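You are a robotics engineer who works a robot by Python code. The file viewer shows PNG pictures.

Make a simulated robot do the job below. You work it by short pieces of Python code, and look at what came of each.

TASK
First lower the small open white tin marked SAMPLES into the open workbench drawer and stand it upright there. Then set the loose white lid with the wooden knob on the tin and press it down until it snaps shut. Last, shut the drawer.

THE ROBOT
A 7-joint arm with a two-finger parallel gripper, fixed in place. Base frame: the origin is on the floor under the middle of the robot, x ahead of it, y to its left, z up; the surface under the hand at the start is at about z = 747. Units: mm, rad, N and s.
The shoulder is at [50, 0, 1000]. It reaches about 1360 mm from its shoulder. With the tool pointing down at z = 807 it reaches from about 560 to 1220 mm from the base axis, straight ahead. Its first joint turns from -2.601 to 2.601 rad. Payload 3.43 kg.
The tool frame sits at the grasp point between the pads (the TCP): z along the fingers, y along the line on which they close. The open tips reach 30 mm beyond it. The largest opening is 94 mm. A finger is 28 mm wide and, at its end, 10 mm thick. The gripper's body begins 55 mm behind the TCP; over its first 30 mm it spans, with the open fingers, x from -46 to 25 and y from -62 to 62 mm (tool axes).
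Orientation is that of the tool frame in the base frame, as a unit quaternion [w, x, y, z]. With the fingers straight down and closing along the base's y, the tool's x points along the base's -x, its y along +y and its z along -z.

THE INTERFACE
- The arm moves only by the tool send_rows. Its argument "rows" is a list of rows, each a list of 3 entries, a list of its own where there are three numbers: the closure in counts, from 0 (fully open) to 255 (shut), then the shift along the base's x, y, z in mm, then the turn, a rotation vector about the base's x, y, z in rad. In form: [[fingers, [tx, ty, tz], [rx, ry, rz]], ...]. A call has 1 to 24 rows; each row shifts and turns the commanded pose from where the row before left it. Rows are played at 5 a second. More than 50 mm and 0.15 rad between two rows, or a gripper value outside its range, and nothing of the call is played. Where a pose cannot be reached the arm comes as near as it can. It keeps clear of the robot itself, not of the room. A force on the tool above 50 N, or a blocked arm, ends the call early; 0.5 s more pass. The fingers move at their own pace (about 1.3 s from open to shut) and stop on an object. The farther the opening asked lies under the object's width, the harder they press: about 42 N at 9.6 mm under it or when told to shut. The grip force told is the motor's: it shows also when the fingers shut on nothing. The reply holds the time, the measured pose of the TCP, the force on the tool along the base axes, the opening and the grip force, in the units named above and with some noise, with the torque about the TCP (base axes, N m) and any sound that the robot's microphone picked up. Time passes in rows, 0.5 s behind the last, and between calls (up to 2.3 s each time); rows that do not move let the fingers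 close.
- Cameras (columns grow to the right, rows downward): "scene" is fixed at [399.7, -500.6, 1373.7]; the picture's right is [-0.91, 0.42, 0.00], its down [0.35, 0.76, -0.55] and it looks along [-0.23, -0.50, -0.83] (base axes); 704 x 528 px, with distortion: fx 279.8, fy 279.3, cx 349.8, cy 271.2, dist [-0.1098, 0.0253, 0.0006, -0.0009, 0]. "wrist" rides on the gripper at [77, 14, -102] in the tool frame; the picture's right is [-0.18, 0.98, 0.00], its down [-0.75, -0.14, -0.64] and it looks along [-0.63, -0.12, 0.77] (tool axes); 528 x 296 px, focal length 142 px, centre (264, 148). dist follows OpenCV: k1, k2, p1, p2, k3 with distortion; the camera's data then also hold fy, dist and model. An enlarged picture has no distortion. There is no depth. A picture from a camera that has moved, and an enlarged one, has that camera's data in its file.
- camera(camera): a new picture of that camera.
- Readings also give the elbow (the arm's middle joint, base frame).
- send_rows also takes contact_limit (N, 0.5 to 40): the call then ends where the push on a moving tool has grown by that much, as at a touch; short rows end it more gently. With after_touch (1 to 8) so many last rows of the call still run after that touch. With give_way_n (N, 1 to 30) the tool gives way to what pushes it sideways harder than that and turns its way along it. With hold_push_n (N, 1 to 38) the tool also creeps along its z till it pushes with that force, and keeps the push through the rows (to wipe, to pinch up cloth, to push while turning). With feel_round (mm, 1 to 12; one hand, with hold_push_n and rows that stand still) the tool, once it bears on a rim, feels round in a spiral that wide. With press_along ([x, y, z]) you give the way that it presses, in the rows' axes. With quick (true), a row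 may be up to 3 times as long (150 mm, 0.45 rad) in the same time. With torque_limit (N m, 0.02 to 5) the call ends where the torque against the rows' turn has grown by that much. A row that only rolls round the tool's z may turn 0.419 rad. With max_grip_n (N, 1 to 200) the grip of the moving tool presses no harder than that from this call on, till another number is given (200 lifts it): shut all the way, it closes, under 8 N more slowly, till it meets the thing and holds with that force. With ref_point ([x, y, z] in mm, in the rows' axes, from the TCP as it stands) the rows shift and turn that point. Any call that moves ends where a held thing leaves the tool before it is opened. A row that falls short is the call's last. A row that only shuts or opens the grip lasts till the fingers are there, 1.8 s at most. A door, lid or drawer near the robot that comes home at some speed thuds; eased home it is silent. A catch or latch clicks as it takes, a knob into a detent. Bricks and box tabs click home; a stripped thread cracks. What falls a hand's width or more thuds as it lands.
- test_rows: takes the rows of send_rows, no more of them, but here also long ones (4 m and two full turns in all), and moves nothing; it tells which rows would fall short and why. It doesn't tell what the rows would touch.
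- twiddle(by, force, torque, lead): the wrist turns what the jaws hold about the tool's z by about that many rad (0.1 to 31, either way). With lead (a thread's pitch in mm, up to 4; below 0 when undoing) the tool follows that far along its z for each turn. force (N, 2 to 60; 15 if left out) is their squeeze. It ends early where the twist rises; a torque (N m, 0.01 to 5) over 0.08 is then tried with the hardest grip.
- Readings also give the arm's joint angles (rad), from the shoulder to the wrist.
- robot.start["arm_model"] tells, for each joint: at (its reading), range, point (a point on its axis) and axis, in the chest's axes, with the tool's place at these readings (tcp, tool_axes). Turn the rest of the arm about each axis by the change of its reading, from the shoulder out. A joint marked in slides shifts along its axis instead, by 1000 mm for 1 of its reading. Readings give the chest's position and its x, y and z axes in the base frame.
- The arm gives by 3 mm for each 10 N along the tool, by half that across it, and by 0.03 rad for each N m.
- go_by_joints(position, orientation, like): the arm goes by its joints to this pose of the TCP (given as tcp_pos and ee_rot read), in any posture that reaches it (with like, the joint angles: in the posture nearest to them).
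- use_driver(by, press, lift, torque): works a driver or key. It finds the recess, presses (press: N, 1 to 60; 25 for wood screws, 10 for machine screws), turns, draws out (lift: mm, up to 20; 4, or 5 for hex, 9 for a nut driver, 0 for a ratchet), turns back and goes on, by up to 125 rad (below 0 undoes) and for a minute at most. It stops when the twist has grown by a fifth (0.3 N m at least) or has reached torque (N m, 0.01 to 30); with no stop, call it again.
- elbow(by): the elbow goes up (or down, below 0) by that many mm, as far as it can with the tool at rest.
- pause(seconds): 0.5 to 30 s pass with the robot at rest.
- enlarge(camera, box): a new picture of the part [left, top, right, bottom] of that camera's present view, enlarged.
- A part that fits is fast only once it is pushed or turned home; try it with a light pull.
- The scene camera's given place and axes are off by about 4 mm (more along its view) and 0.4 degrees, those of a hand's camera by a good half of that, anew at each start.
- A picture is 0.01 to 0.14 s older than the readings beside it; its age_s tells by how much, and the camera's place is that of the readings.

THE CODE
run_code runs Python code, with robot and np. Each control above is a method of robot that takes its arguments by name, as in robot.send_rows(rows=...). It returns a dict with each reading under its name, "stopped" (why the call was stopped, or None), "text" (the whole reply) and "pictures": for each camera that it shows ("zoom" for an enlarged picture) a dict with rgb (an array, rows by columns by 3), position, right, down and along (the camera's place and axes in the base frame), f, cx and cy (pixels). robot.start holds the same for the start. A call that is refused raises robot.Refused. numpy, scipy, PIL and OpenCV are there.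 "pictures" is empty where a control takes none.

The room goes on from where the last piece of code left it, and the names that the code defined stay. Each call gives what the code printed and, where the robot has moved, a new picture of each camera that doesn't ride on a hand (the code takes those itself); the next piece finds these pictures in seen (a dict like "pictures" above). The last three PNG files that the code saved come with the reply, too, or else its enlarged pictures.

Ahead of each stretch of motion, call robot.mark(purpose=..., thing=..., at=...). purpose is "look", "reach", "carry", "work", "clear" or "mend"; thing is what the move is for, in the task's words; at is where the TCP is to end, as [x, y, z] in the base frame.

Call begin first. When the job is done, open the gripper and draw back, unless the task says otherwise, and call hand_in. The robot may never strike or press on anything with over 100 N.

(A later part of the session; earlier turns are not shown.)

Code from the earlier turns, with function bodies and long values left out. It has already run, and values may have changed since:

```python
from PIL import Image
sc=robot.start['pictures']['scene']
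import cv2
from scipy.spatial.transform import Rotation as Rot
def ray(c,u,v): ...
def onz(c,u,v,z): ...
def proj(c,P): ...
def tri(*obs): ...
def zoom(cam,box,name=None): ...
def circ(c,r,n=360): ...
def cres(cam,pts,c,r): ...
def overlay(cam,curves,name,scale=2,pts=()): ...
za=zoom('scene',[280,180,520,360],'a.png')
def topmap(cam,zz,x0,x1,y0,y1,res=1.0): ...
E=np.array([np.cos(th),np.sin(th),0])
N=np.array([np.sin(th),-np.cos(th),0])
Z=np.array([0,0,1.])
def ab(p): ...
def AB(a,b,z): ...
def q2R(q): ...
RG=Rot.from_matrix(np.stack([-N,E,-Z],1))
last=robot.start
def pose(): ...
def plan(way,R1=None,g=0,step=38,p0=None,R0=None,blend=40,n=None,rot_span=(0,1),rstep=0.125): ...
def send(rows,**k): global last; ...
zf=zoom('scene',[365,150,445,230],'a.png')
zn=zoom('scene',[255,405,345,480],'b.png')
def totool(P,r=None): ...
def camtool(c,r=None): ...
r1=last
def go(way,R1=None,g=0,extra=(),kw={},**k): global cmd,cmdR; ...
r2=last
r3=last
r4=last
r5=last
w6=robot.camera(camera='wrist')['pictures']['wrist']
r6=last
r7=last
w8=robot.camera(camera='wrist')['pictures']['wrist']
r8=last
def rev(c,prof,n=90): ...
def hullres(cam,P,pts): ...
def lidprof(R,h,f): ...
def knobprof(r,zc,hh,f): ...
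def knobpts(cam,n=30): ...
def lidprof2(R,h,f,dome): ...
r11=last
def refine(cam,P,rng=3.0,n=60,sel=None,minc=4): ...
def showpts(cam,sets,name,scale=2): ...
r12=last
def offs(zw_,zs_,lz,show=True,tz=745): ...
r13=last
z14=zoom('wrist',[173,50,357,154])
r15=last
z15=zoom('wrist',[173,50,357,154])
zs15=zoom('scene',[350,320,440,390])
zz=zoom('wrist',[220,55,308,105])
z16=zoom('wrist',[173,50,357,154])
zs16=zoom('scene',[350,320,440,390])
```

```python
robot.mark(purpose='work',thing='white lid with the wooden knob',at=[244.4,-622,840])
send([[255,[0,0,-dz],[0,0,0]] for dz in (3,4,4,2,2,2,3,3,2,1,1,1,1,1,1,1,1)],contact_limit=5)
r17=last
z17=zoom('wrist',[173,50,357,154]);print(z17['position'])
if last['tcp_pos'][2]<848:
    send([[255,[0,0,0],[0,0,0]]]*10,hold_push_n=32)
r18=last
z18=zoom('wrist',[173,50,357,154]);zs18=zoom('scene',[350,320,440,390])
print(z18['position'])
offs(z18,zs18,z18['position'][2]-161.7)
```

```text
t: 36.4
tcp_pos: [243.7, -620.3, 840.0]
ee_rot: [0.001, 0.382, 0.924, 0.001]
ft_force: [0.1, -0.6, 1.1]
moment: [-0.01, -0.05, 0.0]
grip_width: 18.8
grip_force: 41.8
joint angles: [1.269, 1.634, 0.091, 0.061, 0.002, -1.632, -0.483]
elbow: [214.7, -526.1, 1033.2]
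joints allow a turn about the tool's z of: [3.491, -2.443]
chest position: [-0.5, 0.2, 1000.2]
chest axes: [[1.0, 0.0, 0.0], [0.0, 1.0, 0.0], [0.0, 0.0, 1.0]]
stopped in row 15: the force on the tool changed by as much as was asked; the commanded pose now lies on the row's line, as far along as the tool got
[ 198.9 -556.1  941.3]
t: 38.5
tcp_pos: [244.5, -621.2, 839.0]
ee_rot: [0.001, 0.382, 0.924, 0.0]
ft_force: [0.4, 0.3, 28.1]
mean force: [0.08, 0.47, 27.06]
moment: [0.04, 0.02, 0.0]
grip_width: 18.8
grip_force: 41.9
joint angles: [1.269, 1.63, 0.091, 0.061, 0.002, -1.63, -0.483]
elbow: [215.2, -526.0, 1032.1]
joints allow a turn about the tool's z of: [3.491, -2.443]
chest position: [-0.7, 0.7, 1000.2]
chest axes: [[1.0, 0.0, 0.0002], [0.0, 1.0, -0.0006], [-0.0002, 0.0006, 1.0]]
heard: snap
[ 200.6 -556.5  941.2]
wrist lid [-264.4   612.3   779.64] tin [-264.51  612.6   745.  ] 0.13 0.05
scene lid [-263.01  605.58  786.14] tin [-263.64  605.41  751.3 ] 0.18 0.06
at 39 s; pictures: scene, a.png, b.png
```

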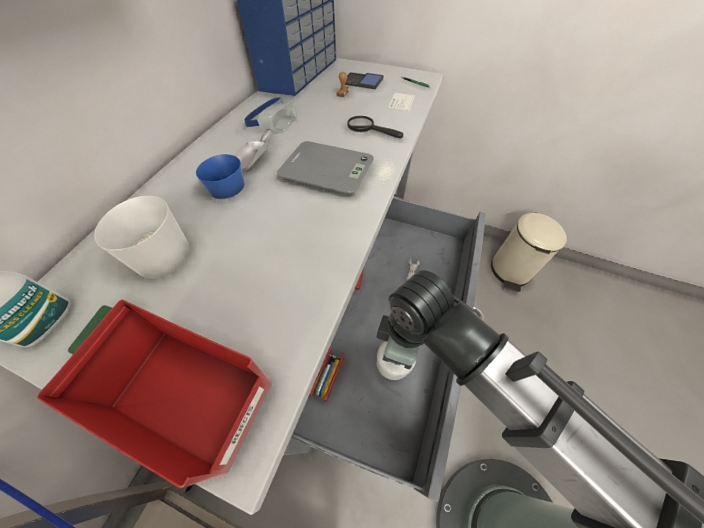

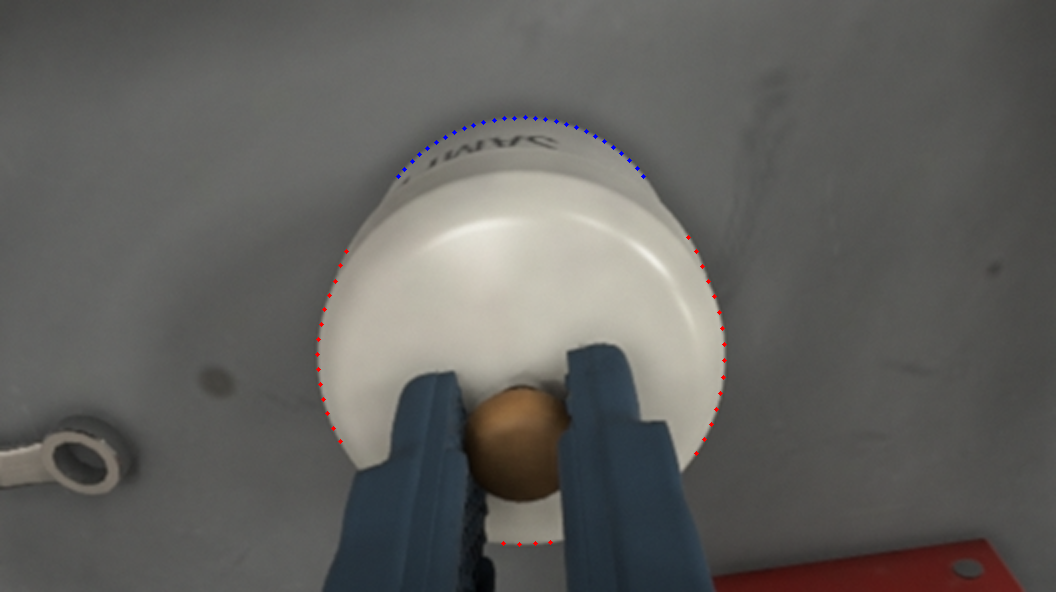

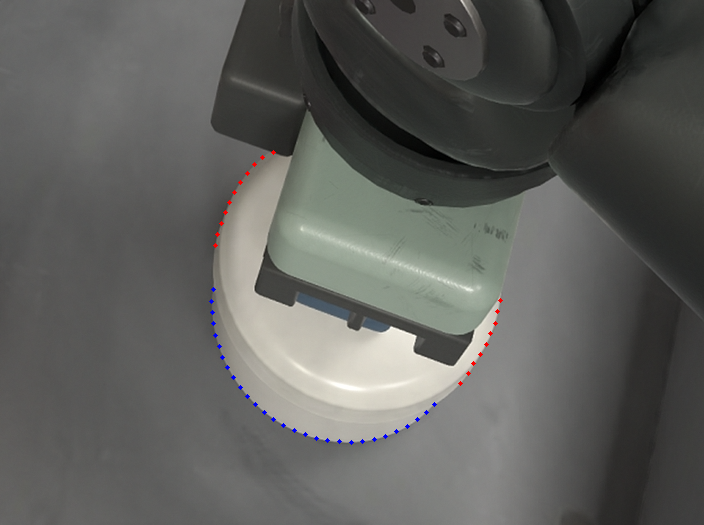

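```python
send([[255,[0,0,dz],[0,0,0]] for dz in (2,2.5,2,1.5,1)])
r19=last
z19=zoom('wrist',[173,50,357,154]);print(z19['position'])
zk19=zoom('wrist',[220,55,308,105]);overlay(zk19,[],'c.png')
```

```text
t: 39.7
tcp_pos: [244.5, -621.3, 839.1]
ee_rot: [0.001, 0.382, 0.924, 0.001]
ft_force: [0.2, 0.4, 7.4]
moment: [-0.02, 0.05, -0.03]
grip_width: 18.8
grip_force: 42.3
joint angles: [1.269, 1.632, 0.091, 0.061, 0.002, -1.63, -0.483]
elbow: [215.2, -526.0, 1032.1]
joints allow a turn about the tool's z of: [3.491, -2.443]
chest position: [-0.5, 0.3, 1000.2]
chest axes: [[1.0, 0.0, 0.0], [0.0, 1.0, -0.0001], [0.0, 0.0001, 1.0]]
[ 200.5 -556.5  941.3]
at 40 s; pictures: scene, c.png
```

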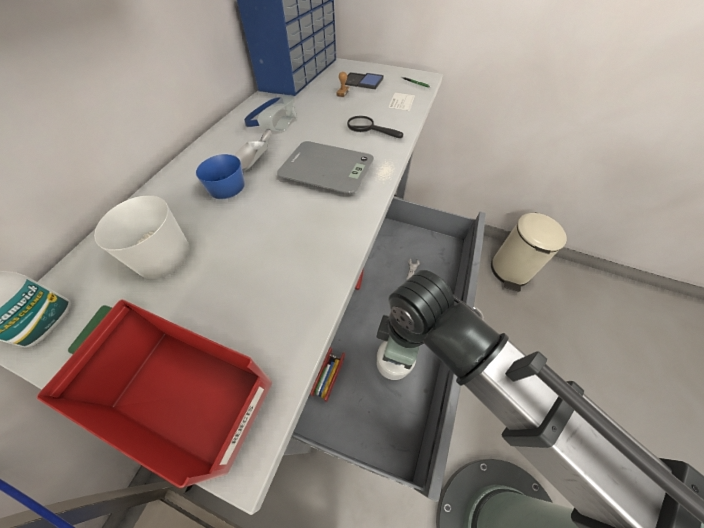

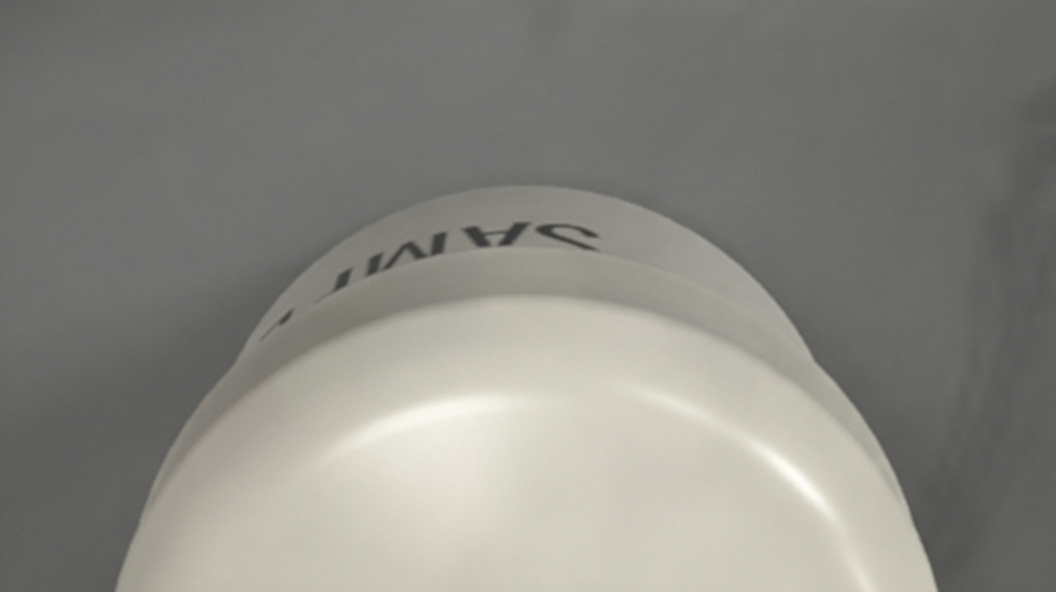

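```python
robot.mark(purpose='work',thing='white lid with the wooden knob',at=[244.4,-621.3,842])
send([[255,[0,0,dz],[0,0,0]] for dz in (1,1,0.75,0.5,0.5,0.5,0.5,0.5,0.5,0.5)]+[[255,[0,0,0],[0,0,0]]]*3)
r20=last
z20=zoom('wrist',[173,50,357,154]);print(z20['position'])
zk20=zoom('wrist',[220,55,308,105])
Image.fromarray(np.vstack([zk19['rgb'],zk20['rgb']])).resize((792,888),Image.BICUBIC).save('a.png')
```

```text
t: 42.4
tcp_pos: [244.1, -621.7, 842.9]
ee_rot: [0.001, 0.382, 0.924, 0.001]
ft_force: [-0.7, -0.2, -0.6]
mean force: [0.04, -0.13, -0.21]
moment: [-0.02, -0.05, -0.05]
grip_width: 18.8
grip_force: 42.1
joint angles: [1.269, 1.637, 0.091, 0.061, 0.002, -1.637, -0.483]
elbow: [213.8, -527.8, 1033.8]
joints allow a turn about the tool's z of: [3.491, -2.443]
chest position: [-0.5, 0.2, 1000.2]
chest axes: [[1.0, 0.0, 0.0], [0.0, 1.0, 0.0], [0.0, 0.0, 1.0]]
heard: pop
[ 199.5 -557.6  943.9]
at 42 s; pictures: scene, a.png
```

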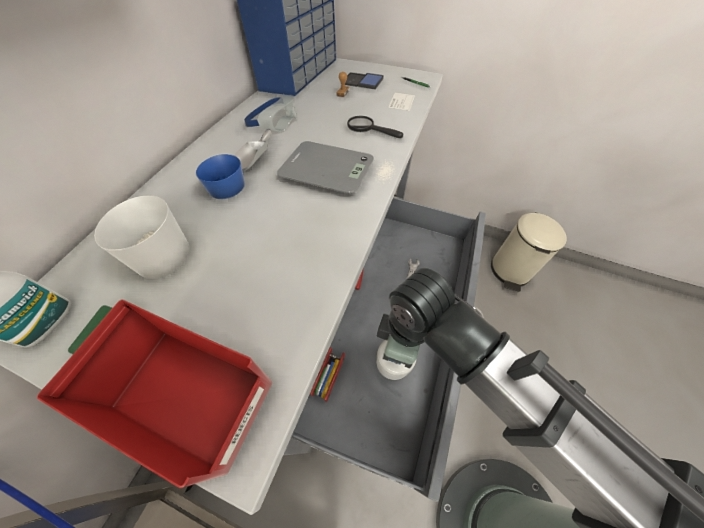

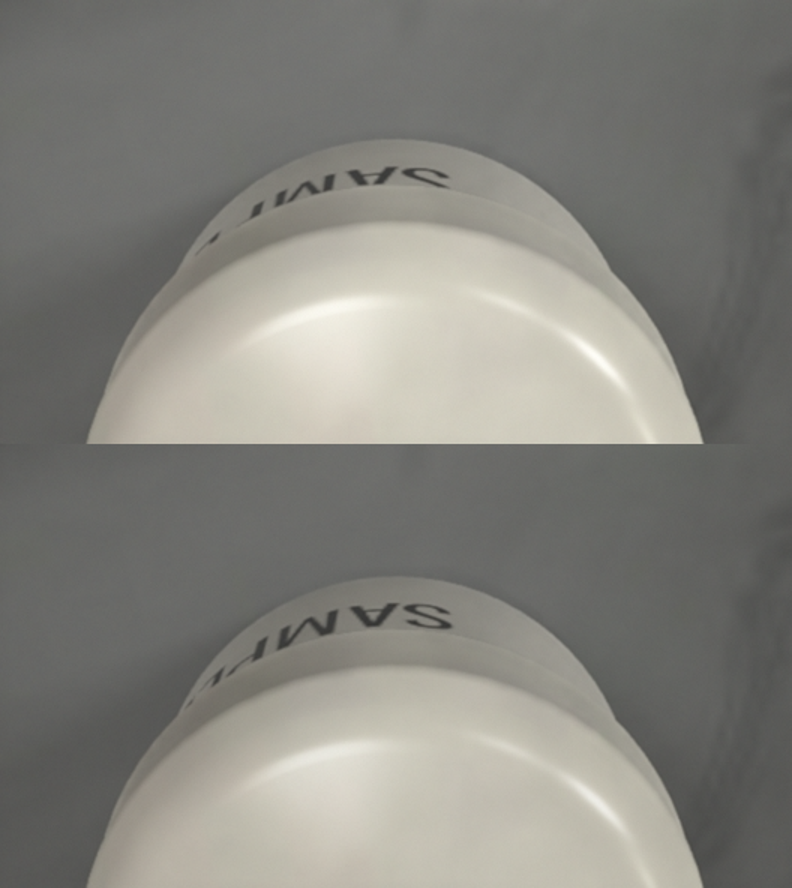

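```python
robot.mark(purpose='mend',thing='white lid with the wooden knob',at=[244.2,-621.3,866])
send([[255,[0,0,dz],[0,0,0]] for dz in (3,6,7,5,2)])
robot.mark(purpose='work',thing='white lid with the wooden knob',at=[244.2,-621.3,840])
send([[255,[0,0,-dz],[0,0,0]] for dz in (3,4,2,2,2,2,3,3,2,1,1,1,1,1,1,1,1)],contact_limit=5)
if last['tcp_pos'][2]<848:
    send([[255,[0,0,0],[0,0,0]]]*10,hold_push_n=36)
r21=last
z21=zoom('wrist',[173,50,357,154]);zs21=zoom('scene',[350,320,440,390]);zk21=zoom('wrist',[220,55,308,105])
print(z21['position'])
offs(z21,zs21,z21['position'][2]-161.7)
```

```text
t: 43.7
tcp_pos: [242.3, -621.4, 865.6]
ee_rot: [0.001, 0.382, 0.924, 0.001]
ft_force: [0.1, 0.1, -0.8]
moment: [-0.02, 0.0, 0.01]
grip_width: 18.8
grip_force: 42.5
joint angles: [1.271, 1.672, 0.093, 0.063, 0.002, -1.672, -0.483]
elbow: [214.1, -527.8, 1055.6]
joints allow a turn about the tool's z of: [3.491, -2.443]
chest position: [-0.5, 0.2, 1000.2]
chest axes: [[1.0, 0.0, 0.0], [0.0, 1.0, 0.0], [0.0, 0.0, 1.0]]
t: 47.2
tcp_pos: [244.9, -621.1, 839.8]
ee_rot: [0.001, 0.382, 0.924, 0.001]
ft_force: [-0.2, 0.2, 1.0]
moment: [0.02, 0.06, 0.01]
grip_width: 18.8
grip_force: 42.4
joint angles: [1.269, 1.634, 0.091, 0.061, 0.002, -1.632, -0.483]
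elbow: [216.1, -526.4, 1035.0]
joints allow a turn about the tool's z of: [3.491, -2.443]
chest position: [-0.5, 0.2, 1000.2]
chest axes: [[1.0, 0.0, 0.0], [0.0, 1.0, 0.0], [0.0, 0.0, 1.0]]
stopped in row 15: the force on the tool changed by as much as was asked; the commanded pose now lies on the row's line, as far along as the tool got
t: 49.3
tcp_pos: [243.6, -620.8, 839.7]
ee_rot: [0.001, 0.382, 0.924, 0.0]
ft_force: [0.2, -0.8, 35.2]
mean force: [0.31, -0.17, 30.14]
moment: [0.1, 0.08, -0.02]
grip_width: 18.8
grip_force: 41.8
joint angles: [1.269, 1.63, 0.091, 0.061, 0.0, -1.63, -0.482]
elbow: [213.7, -525.0, 1034.5]
joints allow a turn about the tool's z of: [3.491, -2.443]
chest position: [-0.2, -0.2, 999.6]
chest axes: [[1.0, 0.0, 0.0003], [0.0, 1.0, -0.0007], [-0.0003, 0.0007, 1.0]]
heard: snap
[ 199.7 -555.5  940.4]
wrist lid [-264.38  610.7   778.76] tin [-261.75  613.3   745.  ] 0.11 1.77
scene lid [-263.44  605.52  785.26] tin [-263.67  605.45  751.3 ] 0.18 0.05
at 49 s; pictures: scene, a.png, b.png
```

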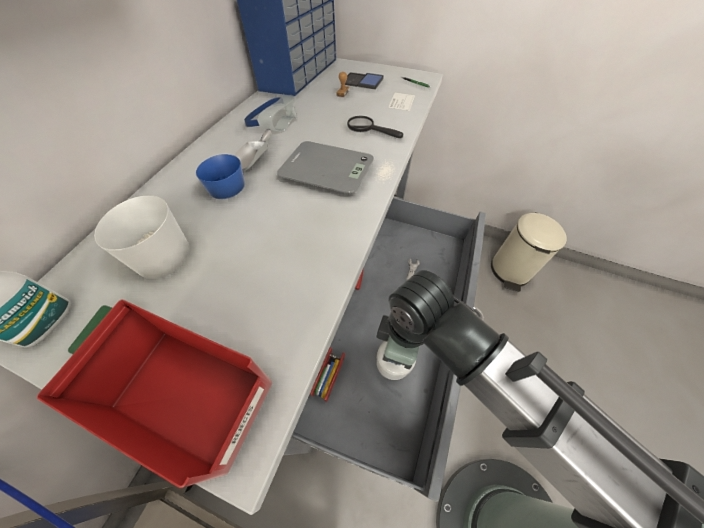

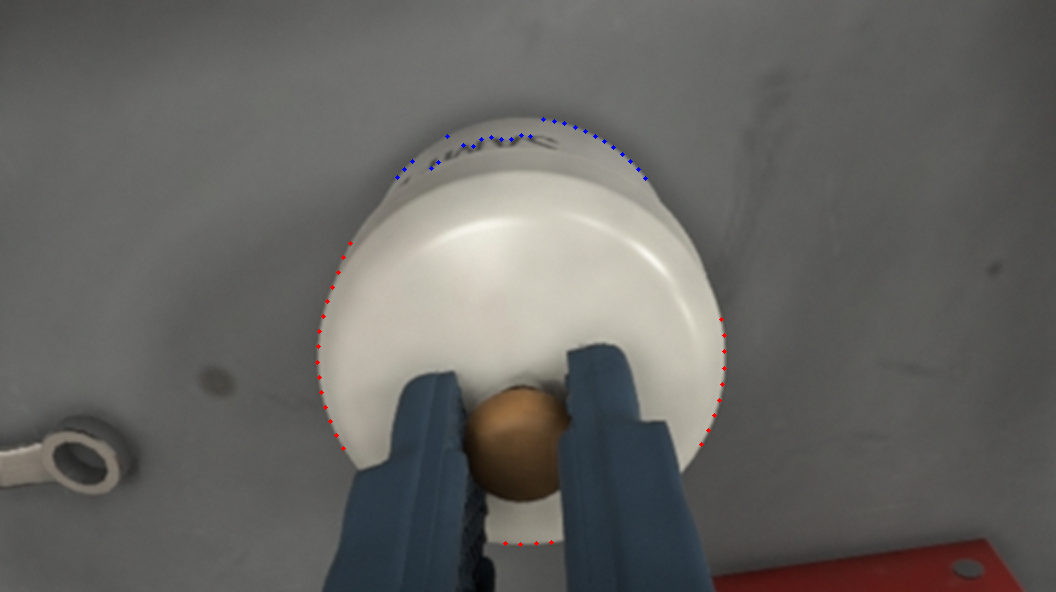

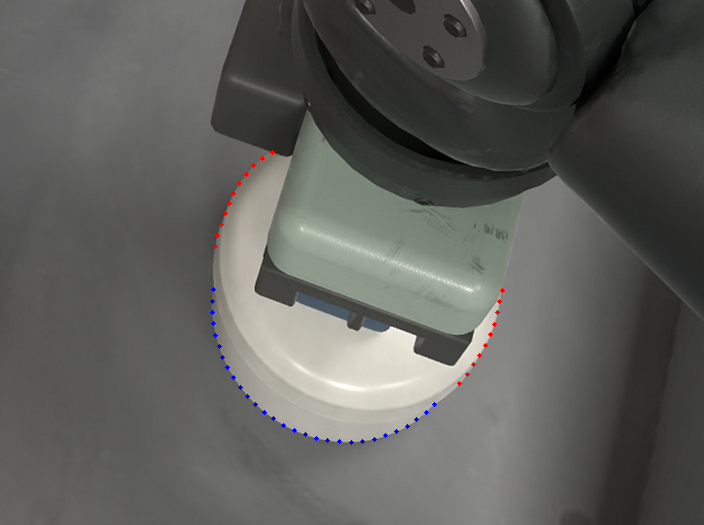

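```python
robot.mark(purpose='clear',thing='white lid with the wooden knob',at=[244,-621,880])
send([[255,[0,0,dz],[0,0,0]] for dz in (3,4,4,2)]+[[125,[0,0,0],[0,0,0]]]+[[125,[0,0,dz],[0,0,0]] for dz in (3,8,13,12,6)])
r22=last
w22=robot.camera(camera='wrist')['pictures']['wrist']
z22=zoom('wrist',[173,40,357,144]);overlay(z22,[],'a.png');overlay(w22,[],'b.png')
def ona(c,u,v,a):
    o,d=ray(c,u,v);return o+d*(a-o@E)/(d@E)
def onb(c,u,v,b):
    o,d=ray(c,u,v);return o+d*(b-o@N)/(d@N)
print('slide end',ab(ona(zf,331,323,-695)),'side top',ab(ona(zf,500,376,-687)),ab(ona(za,556,120,-687)),'leg',ab(ona(zf,338,335,-705)),ab(ona(zf,402,20,-705)),ab(ona(zf,290,312,-705)))
print('near leg foot',ab(onz(zn,427,318,0)),ab(onz(zn,440,283,0)))
```

```text
t: 52.2
tcp_pos: [243.6, -622.3, 881.3]
ee_rot: [0.001, 0.382, 0.924, 0.0]
ft_force: [0.9, -0.6, -0.6]
moment: [0.02, -0.03, 0.0]
grip_width: 48.1
grip_force: 0.1
joint angles: [1.269, 1.693, 0.093, 0.065, 0.0, -1.693, -0.483]
elbow: [211.7, -526.7, 1066.0]
joints allow a turn about the tool's z of: [3.491, -2.443]
chest position: [0.0, 1.2, 999.9]
chest axes: [[1.0, 0.0, 0.0], [0.0, 1.0, 0.0], [0.0, 0.0, 1.0]]
slide end [-695.    709.97  832.17] side top [-687.    631.25  833.04] [-687.    503.3   831.75] leg [-705.    706.85  817.66] [-705.    707.88  976.32] [-705.    730.72  824.  ]
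near leg foot [  0.08 787.31   0.  ] [-20.89 787.44   0.  ]
at 52 s; pictures: scene, a.png, b.png
```

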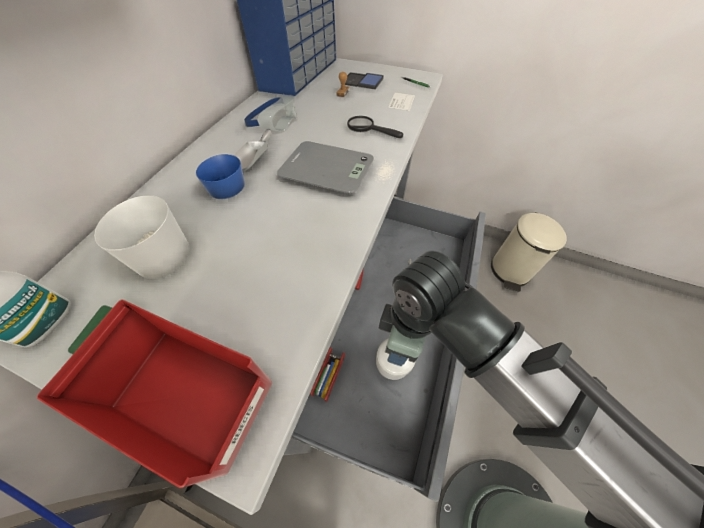

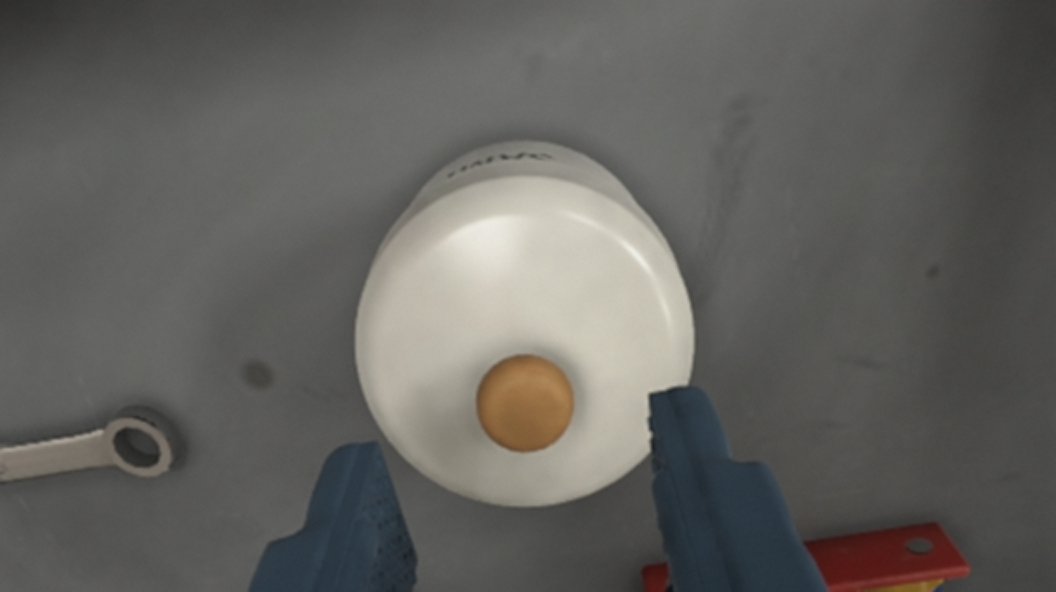

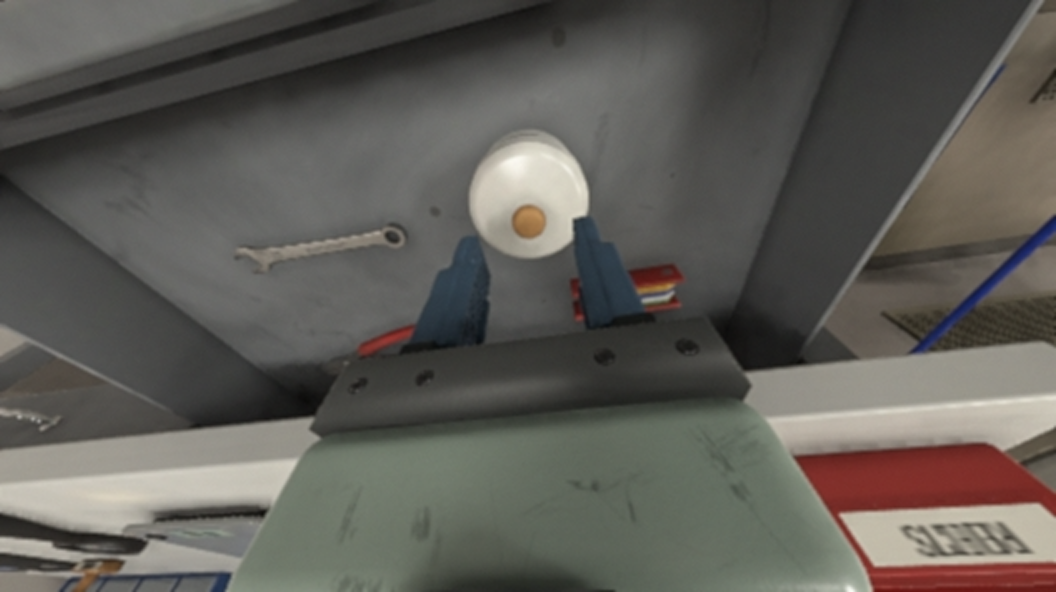

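```python
zA=zoom('wrist',[0,150,170,246]);overlay(zA,[],'a.png')
zB=zoom('wrist',[350,120,528,220]);overlay(zB,[],'b.png')
im=w6['rgb'].astype(float);im=np.clip((im/255)**0.6*255,0,255).astype(np.uint8)
Image.fromarray(np.vstack([im[200:296,0:176],im[170:266,352:528]])).resize((1056,1152),Image.BICUBIC).save('c.png')
print(ab(w22['position']),ab(w6['position']))
```

```text
[-251.6   535.94  981.4 ] [-251.39  536.43  887.2 ]
at 52 s; pictures: a.png, b.png, c.png
```

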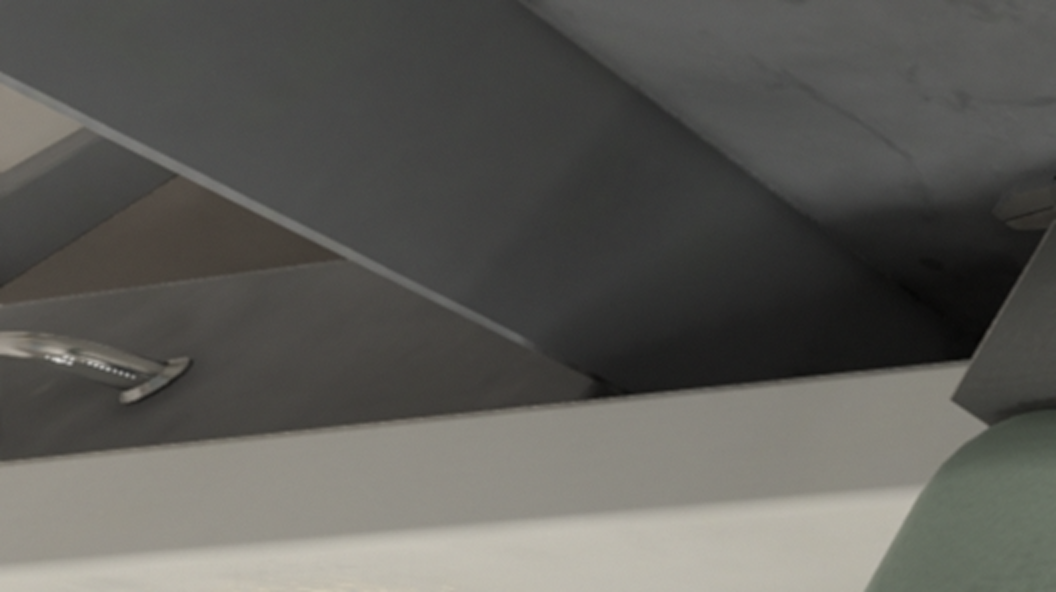

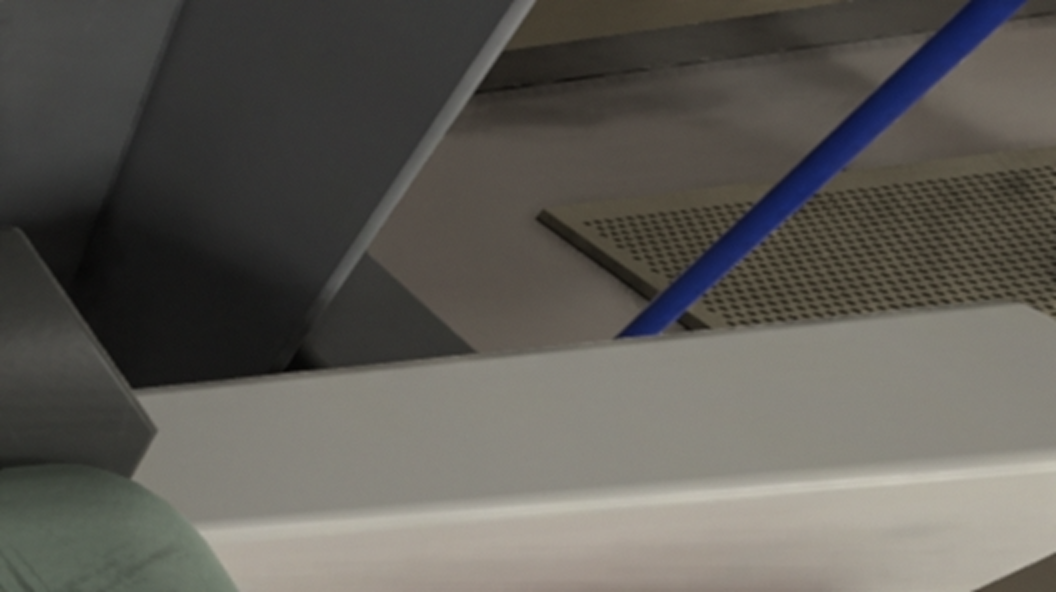

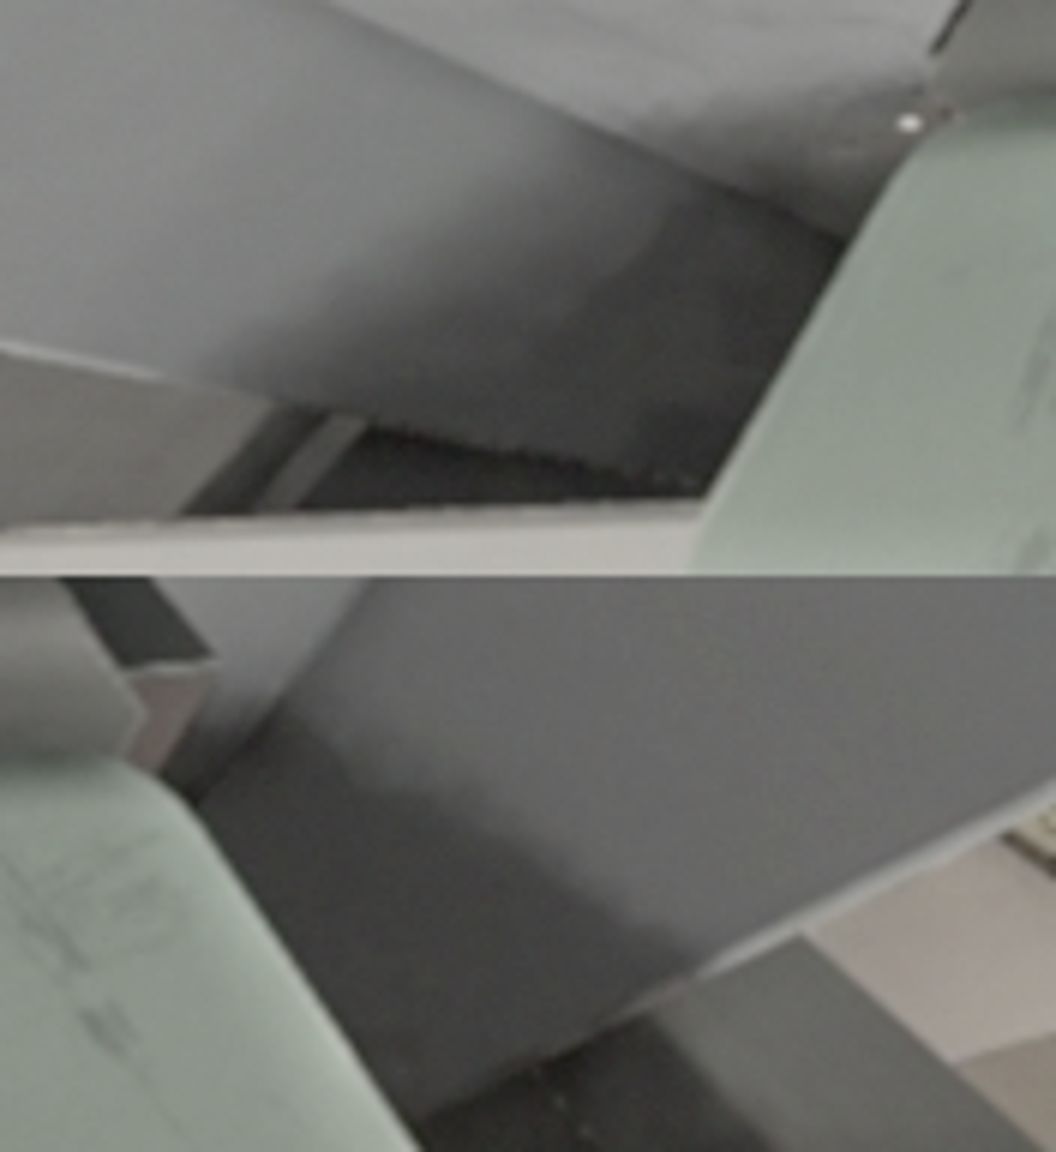

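```python
print('edge top',ab(onz(zB,600/2,492/2,897)),ab(onz(zA,500/2,520/2,897)))
be=ab(onz(zB,600/2,492/2,897))[1]
print('edge bottom',ab(onb(zB,600/2,341/2,be)),ab(onb(zA,500/2,410/2,be)),ab(onb(w6,400/6,200+513/6,be)))
print('edge from w8',ab(onz(w8,300/2,146/2,897)),ab(onz(w8,700/2,55/2,897)))
for a in(-700,-710,-720):
    print(a,'neighbour front corner',ab(ona(w6,272/6,200+405/6,a)),ab(ona(w6,183/6,200+513/6,a)),'frame',ab(ona(w6,335/6,200+413/6,a)))
print('near frame',ab(ona(w6,352+645/6,170+(1010-576)/6,-43)),ab(ona(w6,352+803/6,170+(935-576)/6,0)))
for b in(765,775,785):
    print(b,'handle foot',ab(onb(zA,158/2,380/2,b)),'front bottom',ab(onb(zA,200/2,277/2,b)))
print('front top inner',ab(onz(w22,0,92/2,845)),ab(onz(w22,280/2,0,845)),'floor front',ab(onz(w22,0,150/2,745)),ab(onz(w22,540/2,5/2,745)))
print('side top',ab(ona(zB,440/2,130/2,-55)),ab(ona(zA,200/2,180/2,-690)),'floor side',ab(onz(zB,150/2,85/2,745)),ab(onz(zA,650/2,98/2,745)))
```

```text
edge top [-67.77 726.63 897.  ] [-584.95  729.53  897.  ]
edge bottom [-38.97 726.63 864.49] [-616.48  726.63  867.59] [-529.98  726.63  861.13]
edge from w8 [-372.26  733.95  897.  ] [-145.28  733.39  897.  ]
-700 neighbour front corner [-700.    788.38  827.42] [-700.    790.5   850.68] frame [-700.    804.61  826.54]
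-710 neighbour front corner [-710.    793.99  826.09] [-710.    796.17  849.86] frame [-710.    810.59  825.19]
-720 neighbour front corner [-720.    799.61  824.76] [-720.    801.83  849.05] frame [-720.    816.57  823.84]
near frame [-43.   788.02 825.56] [  0.   789.66 813.19]
765 handle foot [-885.65  765.    817.05] front bottom [-947.56  765.    764.69]
775 handle foot [-913.33  775.    809.87] front bottom [-977.95  775.    755.23]
785 handle foot [-941.01  785.    802.7 ] front bottom [-1008.33   785.     745.77]
front top inner [-457.12  508.13  845.  ] [-330.64  506.15  845.  ] floor front [-656.76  515.19  745.  ] [-240.53  513.96  745.  ]
side top [-55.   695.01 824.91] [-690.    660.64  825.85] floor side [-61.77 736.71 745.  ] [-679.06  716.77  745.  ]
at 52 s; pictures: none, as the robot has not moved
```

```python
def Rt(deg):
    t=np.radians(deg);return Rot.from_matrix(np.stack([-(np.cos(t)*N+np.sin(t)*Z),E,np.sin(t)*N-np.cos(t)*Z],1))
HT=np.array([-20,0,16.])
def tcp_for(H,deg): return H-Rt(deg).apply(HT)
cmd=np.array([244.0,-621.6,881.0]);cmdR=RG
H0=AB(-372,449,796)
pre=tcp_for(H0-16*N,18);print(ab(pre))
seq=[(AB(-372,409,915),Rt(18)),(pre,Rt(18))]+[(tcp_for(H0+s*N,18+37*min(1,s/220)),Rt(18+37*min(1,s/220))) for s in (0,20,40,70,100,150,220,320)]
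tr=[];p,R=cmd,cmdR
for q,Q in seq: tr.append([255,list(q-p),list((Q*R.inv()).as_rotvec())]);p,R=q,Q
t=robot.test_rows(rows=tr)['text'];print(t)
if t.strip()=='every row is in reach':
    robot.mark(purpose='reach',thing='workbench drawer',at=[round(float(x),1) for x in pre])
    go([AB(-285,575,915),AB(-372,ab(pre)[1],915),pre],Rt(18),g=lambda t:125+130*min(1,t*1.5),blend=55,step=36,rot_span=(0.1,0.9))
    r23=last
    w23=robot.camera(camera='wrist')['pictures']['wrist'];overlay(w23,[],'a.png')
    z23=zoom('wrist',[160,80,380,204]);overlay(z23,[],'b.png')
    zs23=zoom('scene',[430,285,550,375],'c.png')
```

```text
[-372.    409.03  805.04]
every row is in reach
t: 55.4
tcp_pos: [24.9, -552.4, 804.5]
ee_rot: [0.144, 0.379, 0.912, -0.061]
ft_force: [0.6, 0.1, -0.1]
moment: [-0.01, 0.0, -0.01]
grip_width: 0.1
grip_force: 32.6
joint angles: [1.705, 1.56, 0.01, 0.002, 0.25, -1.372, -0.942]
elbow: [-5.8, -409.3, 995.1]
joints allow a turn about the tool's z of: [3.84, -1.92]
chest position: [0.0, 1.2, 999.9]
chest axes: [[1.0, 0.0, 0.0], [0.0, 1.0, 0.0], [0.0, 0.0, 1.0]]
at 55 s; pictures: scene, a.png, b.png, c.png
```

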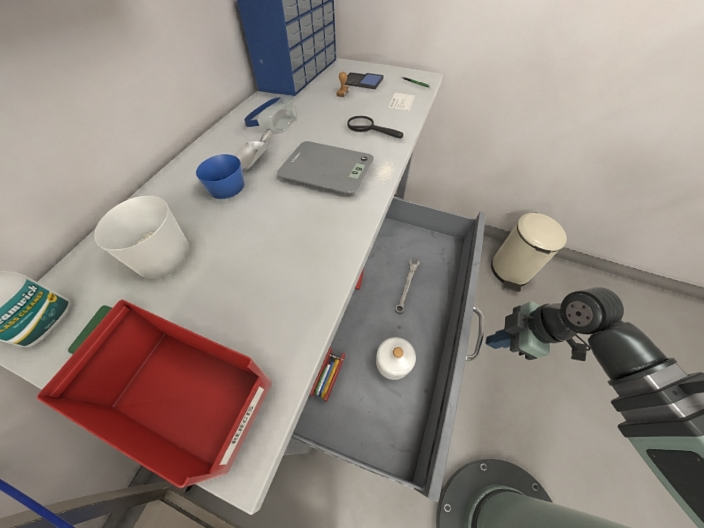

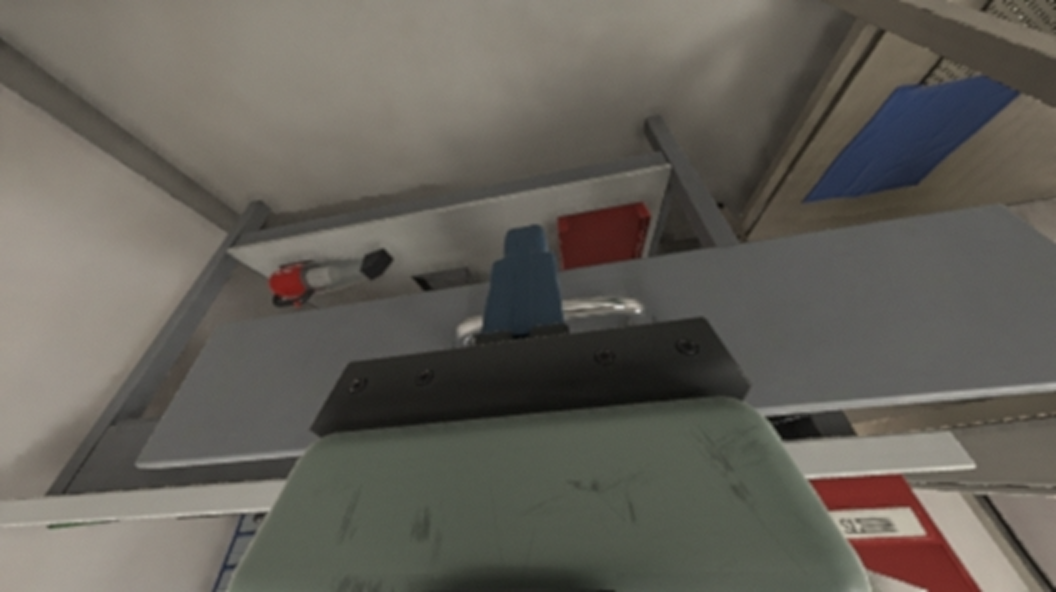

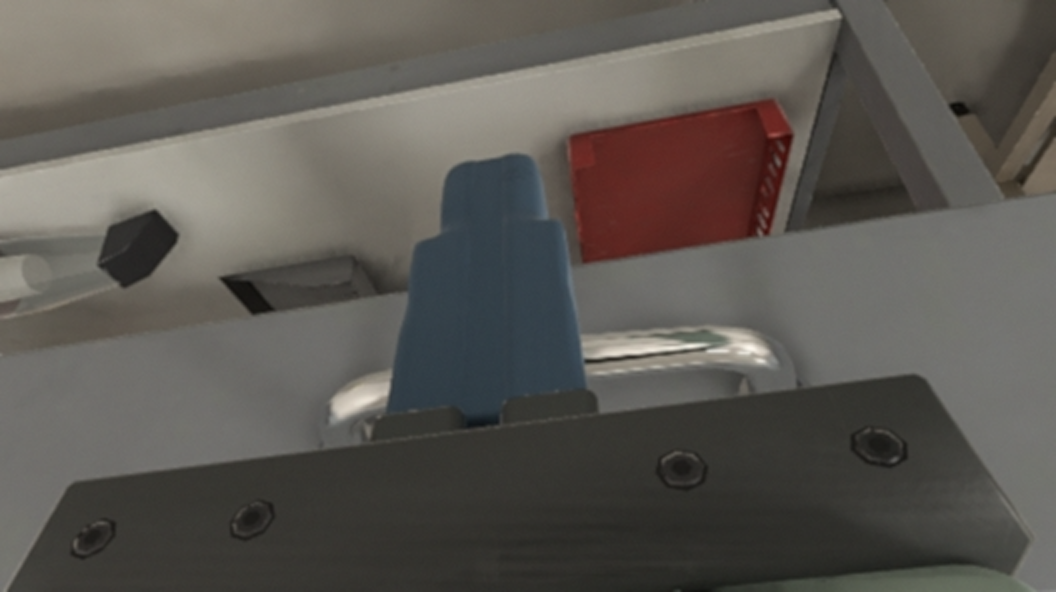

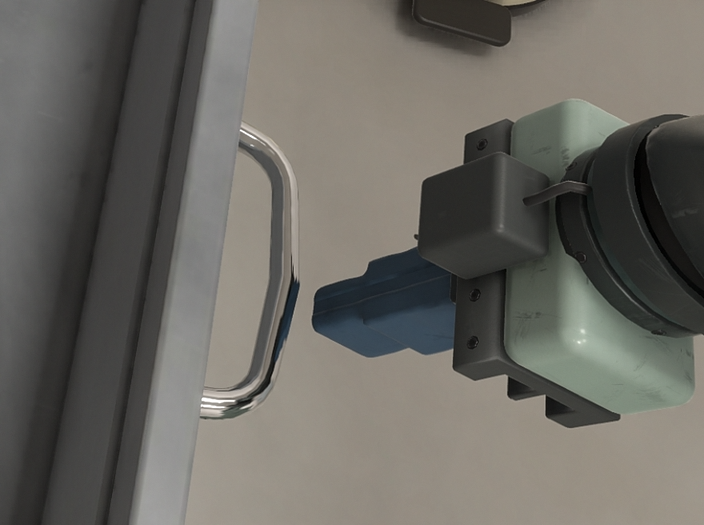

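```python
p,R=pose()
tip=p+R.apply([-13.3,0,29])
o,d=ray(zs23,313,312);off=tip-(o+d*((tip-o)@d));print('scene offset',ab(off),ab(tip))
zc_=dict(zs23);zc_['position']=zs23['position']+off
for u,v in[(555,361),(590,356)]:
    P,e=tri((zc_,286,282),(z23,u/2,v/2));print(ab(P),e,totool(P))
P,e=tri((zc_,250,394),(z23,745/2,348/2));print('bend',ab(P),e)
P,e=tri((zc_,280,168),(z23,352/2,400/2));print('bend',ab(P),e)
for b in (486,490): print([ab(onb(w23,u/2,v/2,b)) for u,v in[(1003,205),(215,325),(137,464),(1000,390)]])
zC=zoom('wrist',[0,190,150,275]);overlay(zC,[],'a.png')
zD=zoom('wrist',[370,175,510,254]);overlay(zD,[],'b.png')
zT=zoom('scene',[360,328,436,386],'c.png')
```

```text
scene offset [-2.34  7.09 -1.37] [-371.98  430.8   781.03]
[-367.86  448.6   799.3 ] [3.5, 3.5] [-35.88   4.08  17.11]
[-362.75  448.71  801.15] [7.3, 7.3] [-36.56   9.19  15.38]
bend [-319.81  456.31  797.38] [1.4, 1.4]
bend [-421.04  456.15  797.86] [2.0, 2.0]
[array([-58.82, 486.  , 742.35]), array([-676.03,  486.  ,  744.03]), array([-671.28,  486.  ,  854.91]), array([-150.76,  486.  ,  854.61])]
[array([-52.27, 490.  , 739.38]), array([-683.02,  490.  ,  741.1 ]), array([-678.18,  490.  ,  854.41]), array([-146.23,  490.  ,  854.1 ])]
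at 55 s; pictures: a.png, b.png, c.png
```

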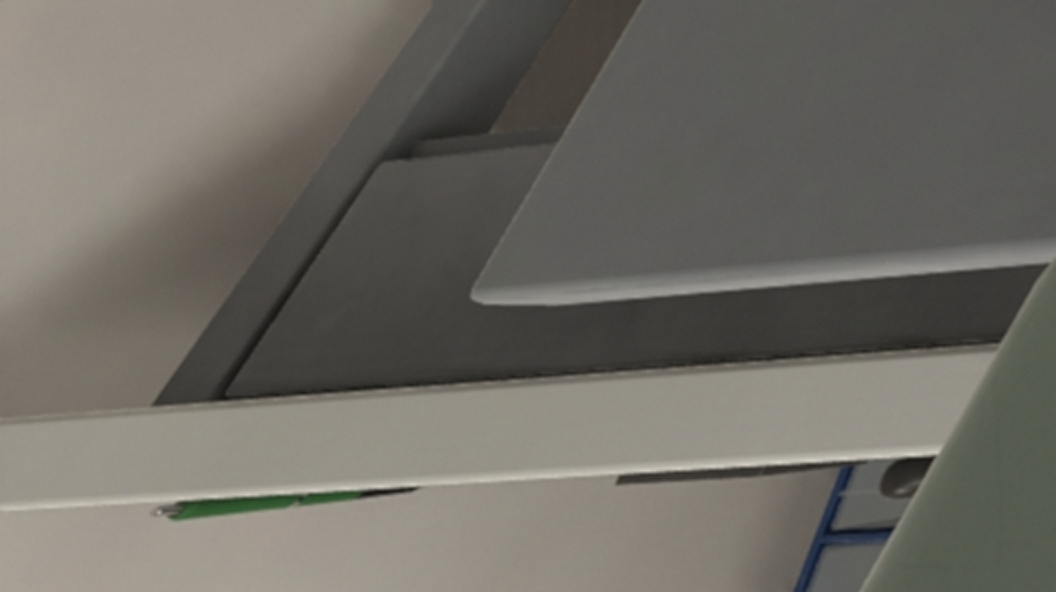

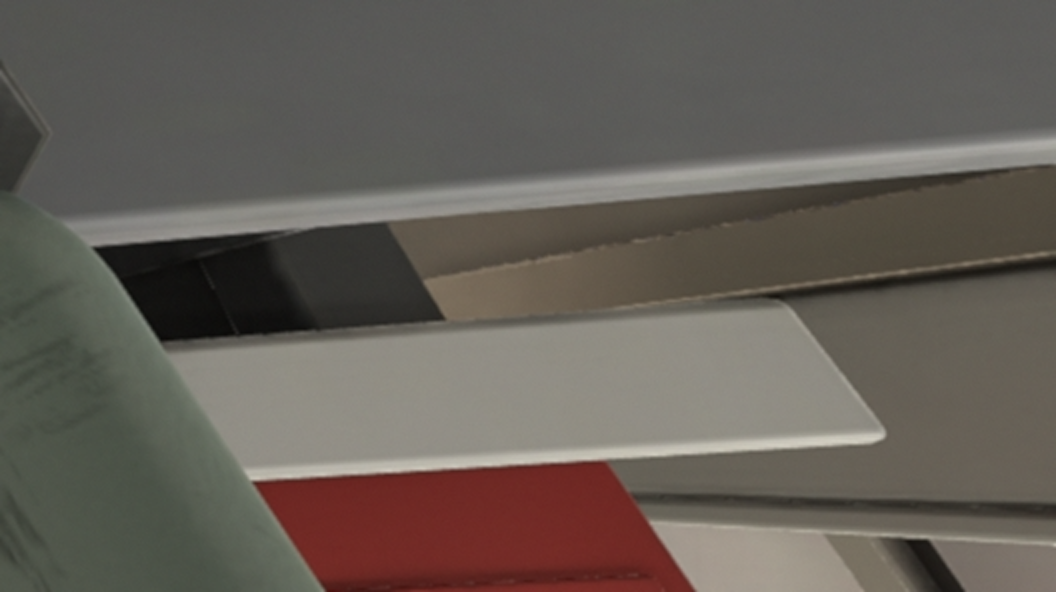

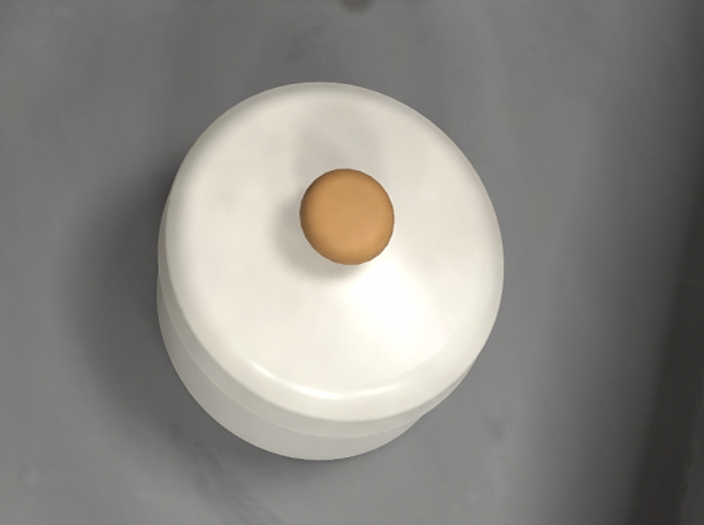

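```python
nb=ab(onz(zC,383/2,162/2,741.5));print('neighbour far bottom corner',nb, 'bench edge',ab(onb(zC,500/2,380/2,733)),ab(onb(zD,500/2,316/2,733)))
S=float(min(262,nb[1]-489-35));print(S)
H0=AB(-371,448.6,797.7)
def pushpose(s):
    f=np.clip(s/225,0,1);f=3*f*f-2*f**3;deg=18+37*f
    return H0+s*N-Rt(deg).apply([-19.5,0,12+4*f]),Rt(deg)
n=24;rows=[];p,R=cmd.copy(),cmdR
e0=cmd-pushpose(-16)[0]
for i in range(1,n+1):
    t=i/n;u=3*t*t-2*t**3;u=0.85*u+0.15*t*t;s=-16+(S+16)*u
    q,Q=pushpose(s);q=q+e0*max(0,1-i/3)
    rows.append([255,[float(x) for x in q-p],[float(x) for x in (Q*R.inv()).as_rotvec()]]);p,R=q,Q
t=robot.test_rows(rows=rows)['text'];print(t,ab(e0))
if t.strip()=='every row is in reach':
    robot.mark(purpose='work',thing='workbench drawer',at=[round(float(x),1) for x in pushpose(300)[0]])
    send(rows);cmd,cmdR=p,R
    w24=robot.camera(camera='wrist')['pictures']['wrist'];overlay(w24,[],'a.png')
    c=proj(sc,last['tcp_pos'])[0]
    zs24=zoom('scene',[c[0]-60,c[1]-55,c[0]+90,c[1]+55],'c.png')
    print(ab(last['tcp_pos']),ab(cmd),ab(last['ft_force']))
```

```text
neighbour far bottom corner [-1325.25   789.1    741.5 ] bench edge [-1053.1    733.     861.01] [-24.87 733.   858.67]
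262.0
every row is in reach [-1.   -1.31  1.95]
t: 60.4
tcp_pos: [220.6, -749.5, 789.4]
ee_rot: [0.424, 0.343, 0.819, -0.176]
ft_force: [-0.6, 2.9, -4.7]
moment: [0.05, 0.06, 0.03]
grip_width: 0.1
grip_force: 32.1
joint angles: [1.482, 1.422, 0.075, 0.066, 0.829, -0.785, -1.1]
elbow: [97.4, -531.2, 918.9]
joints allow a turn about the tool's z of: [4.014, -1.92]
chest position: [0.0, 1.1, 999.9]
chest axes: [[1.0, 0.0, 0.0], [0.0, 1.0, 0.0001], [0.0, -0.0001, 1.0]]
[-372.19  686.94  789.4 ] [-371.    686.31  790.9 ] [ 1.62 -2.48 -4.7 ]
at 60 s; pictures: scene, a.png, c.png
```

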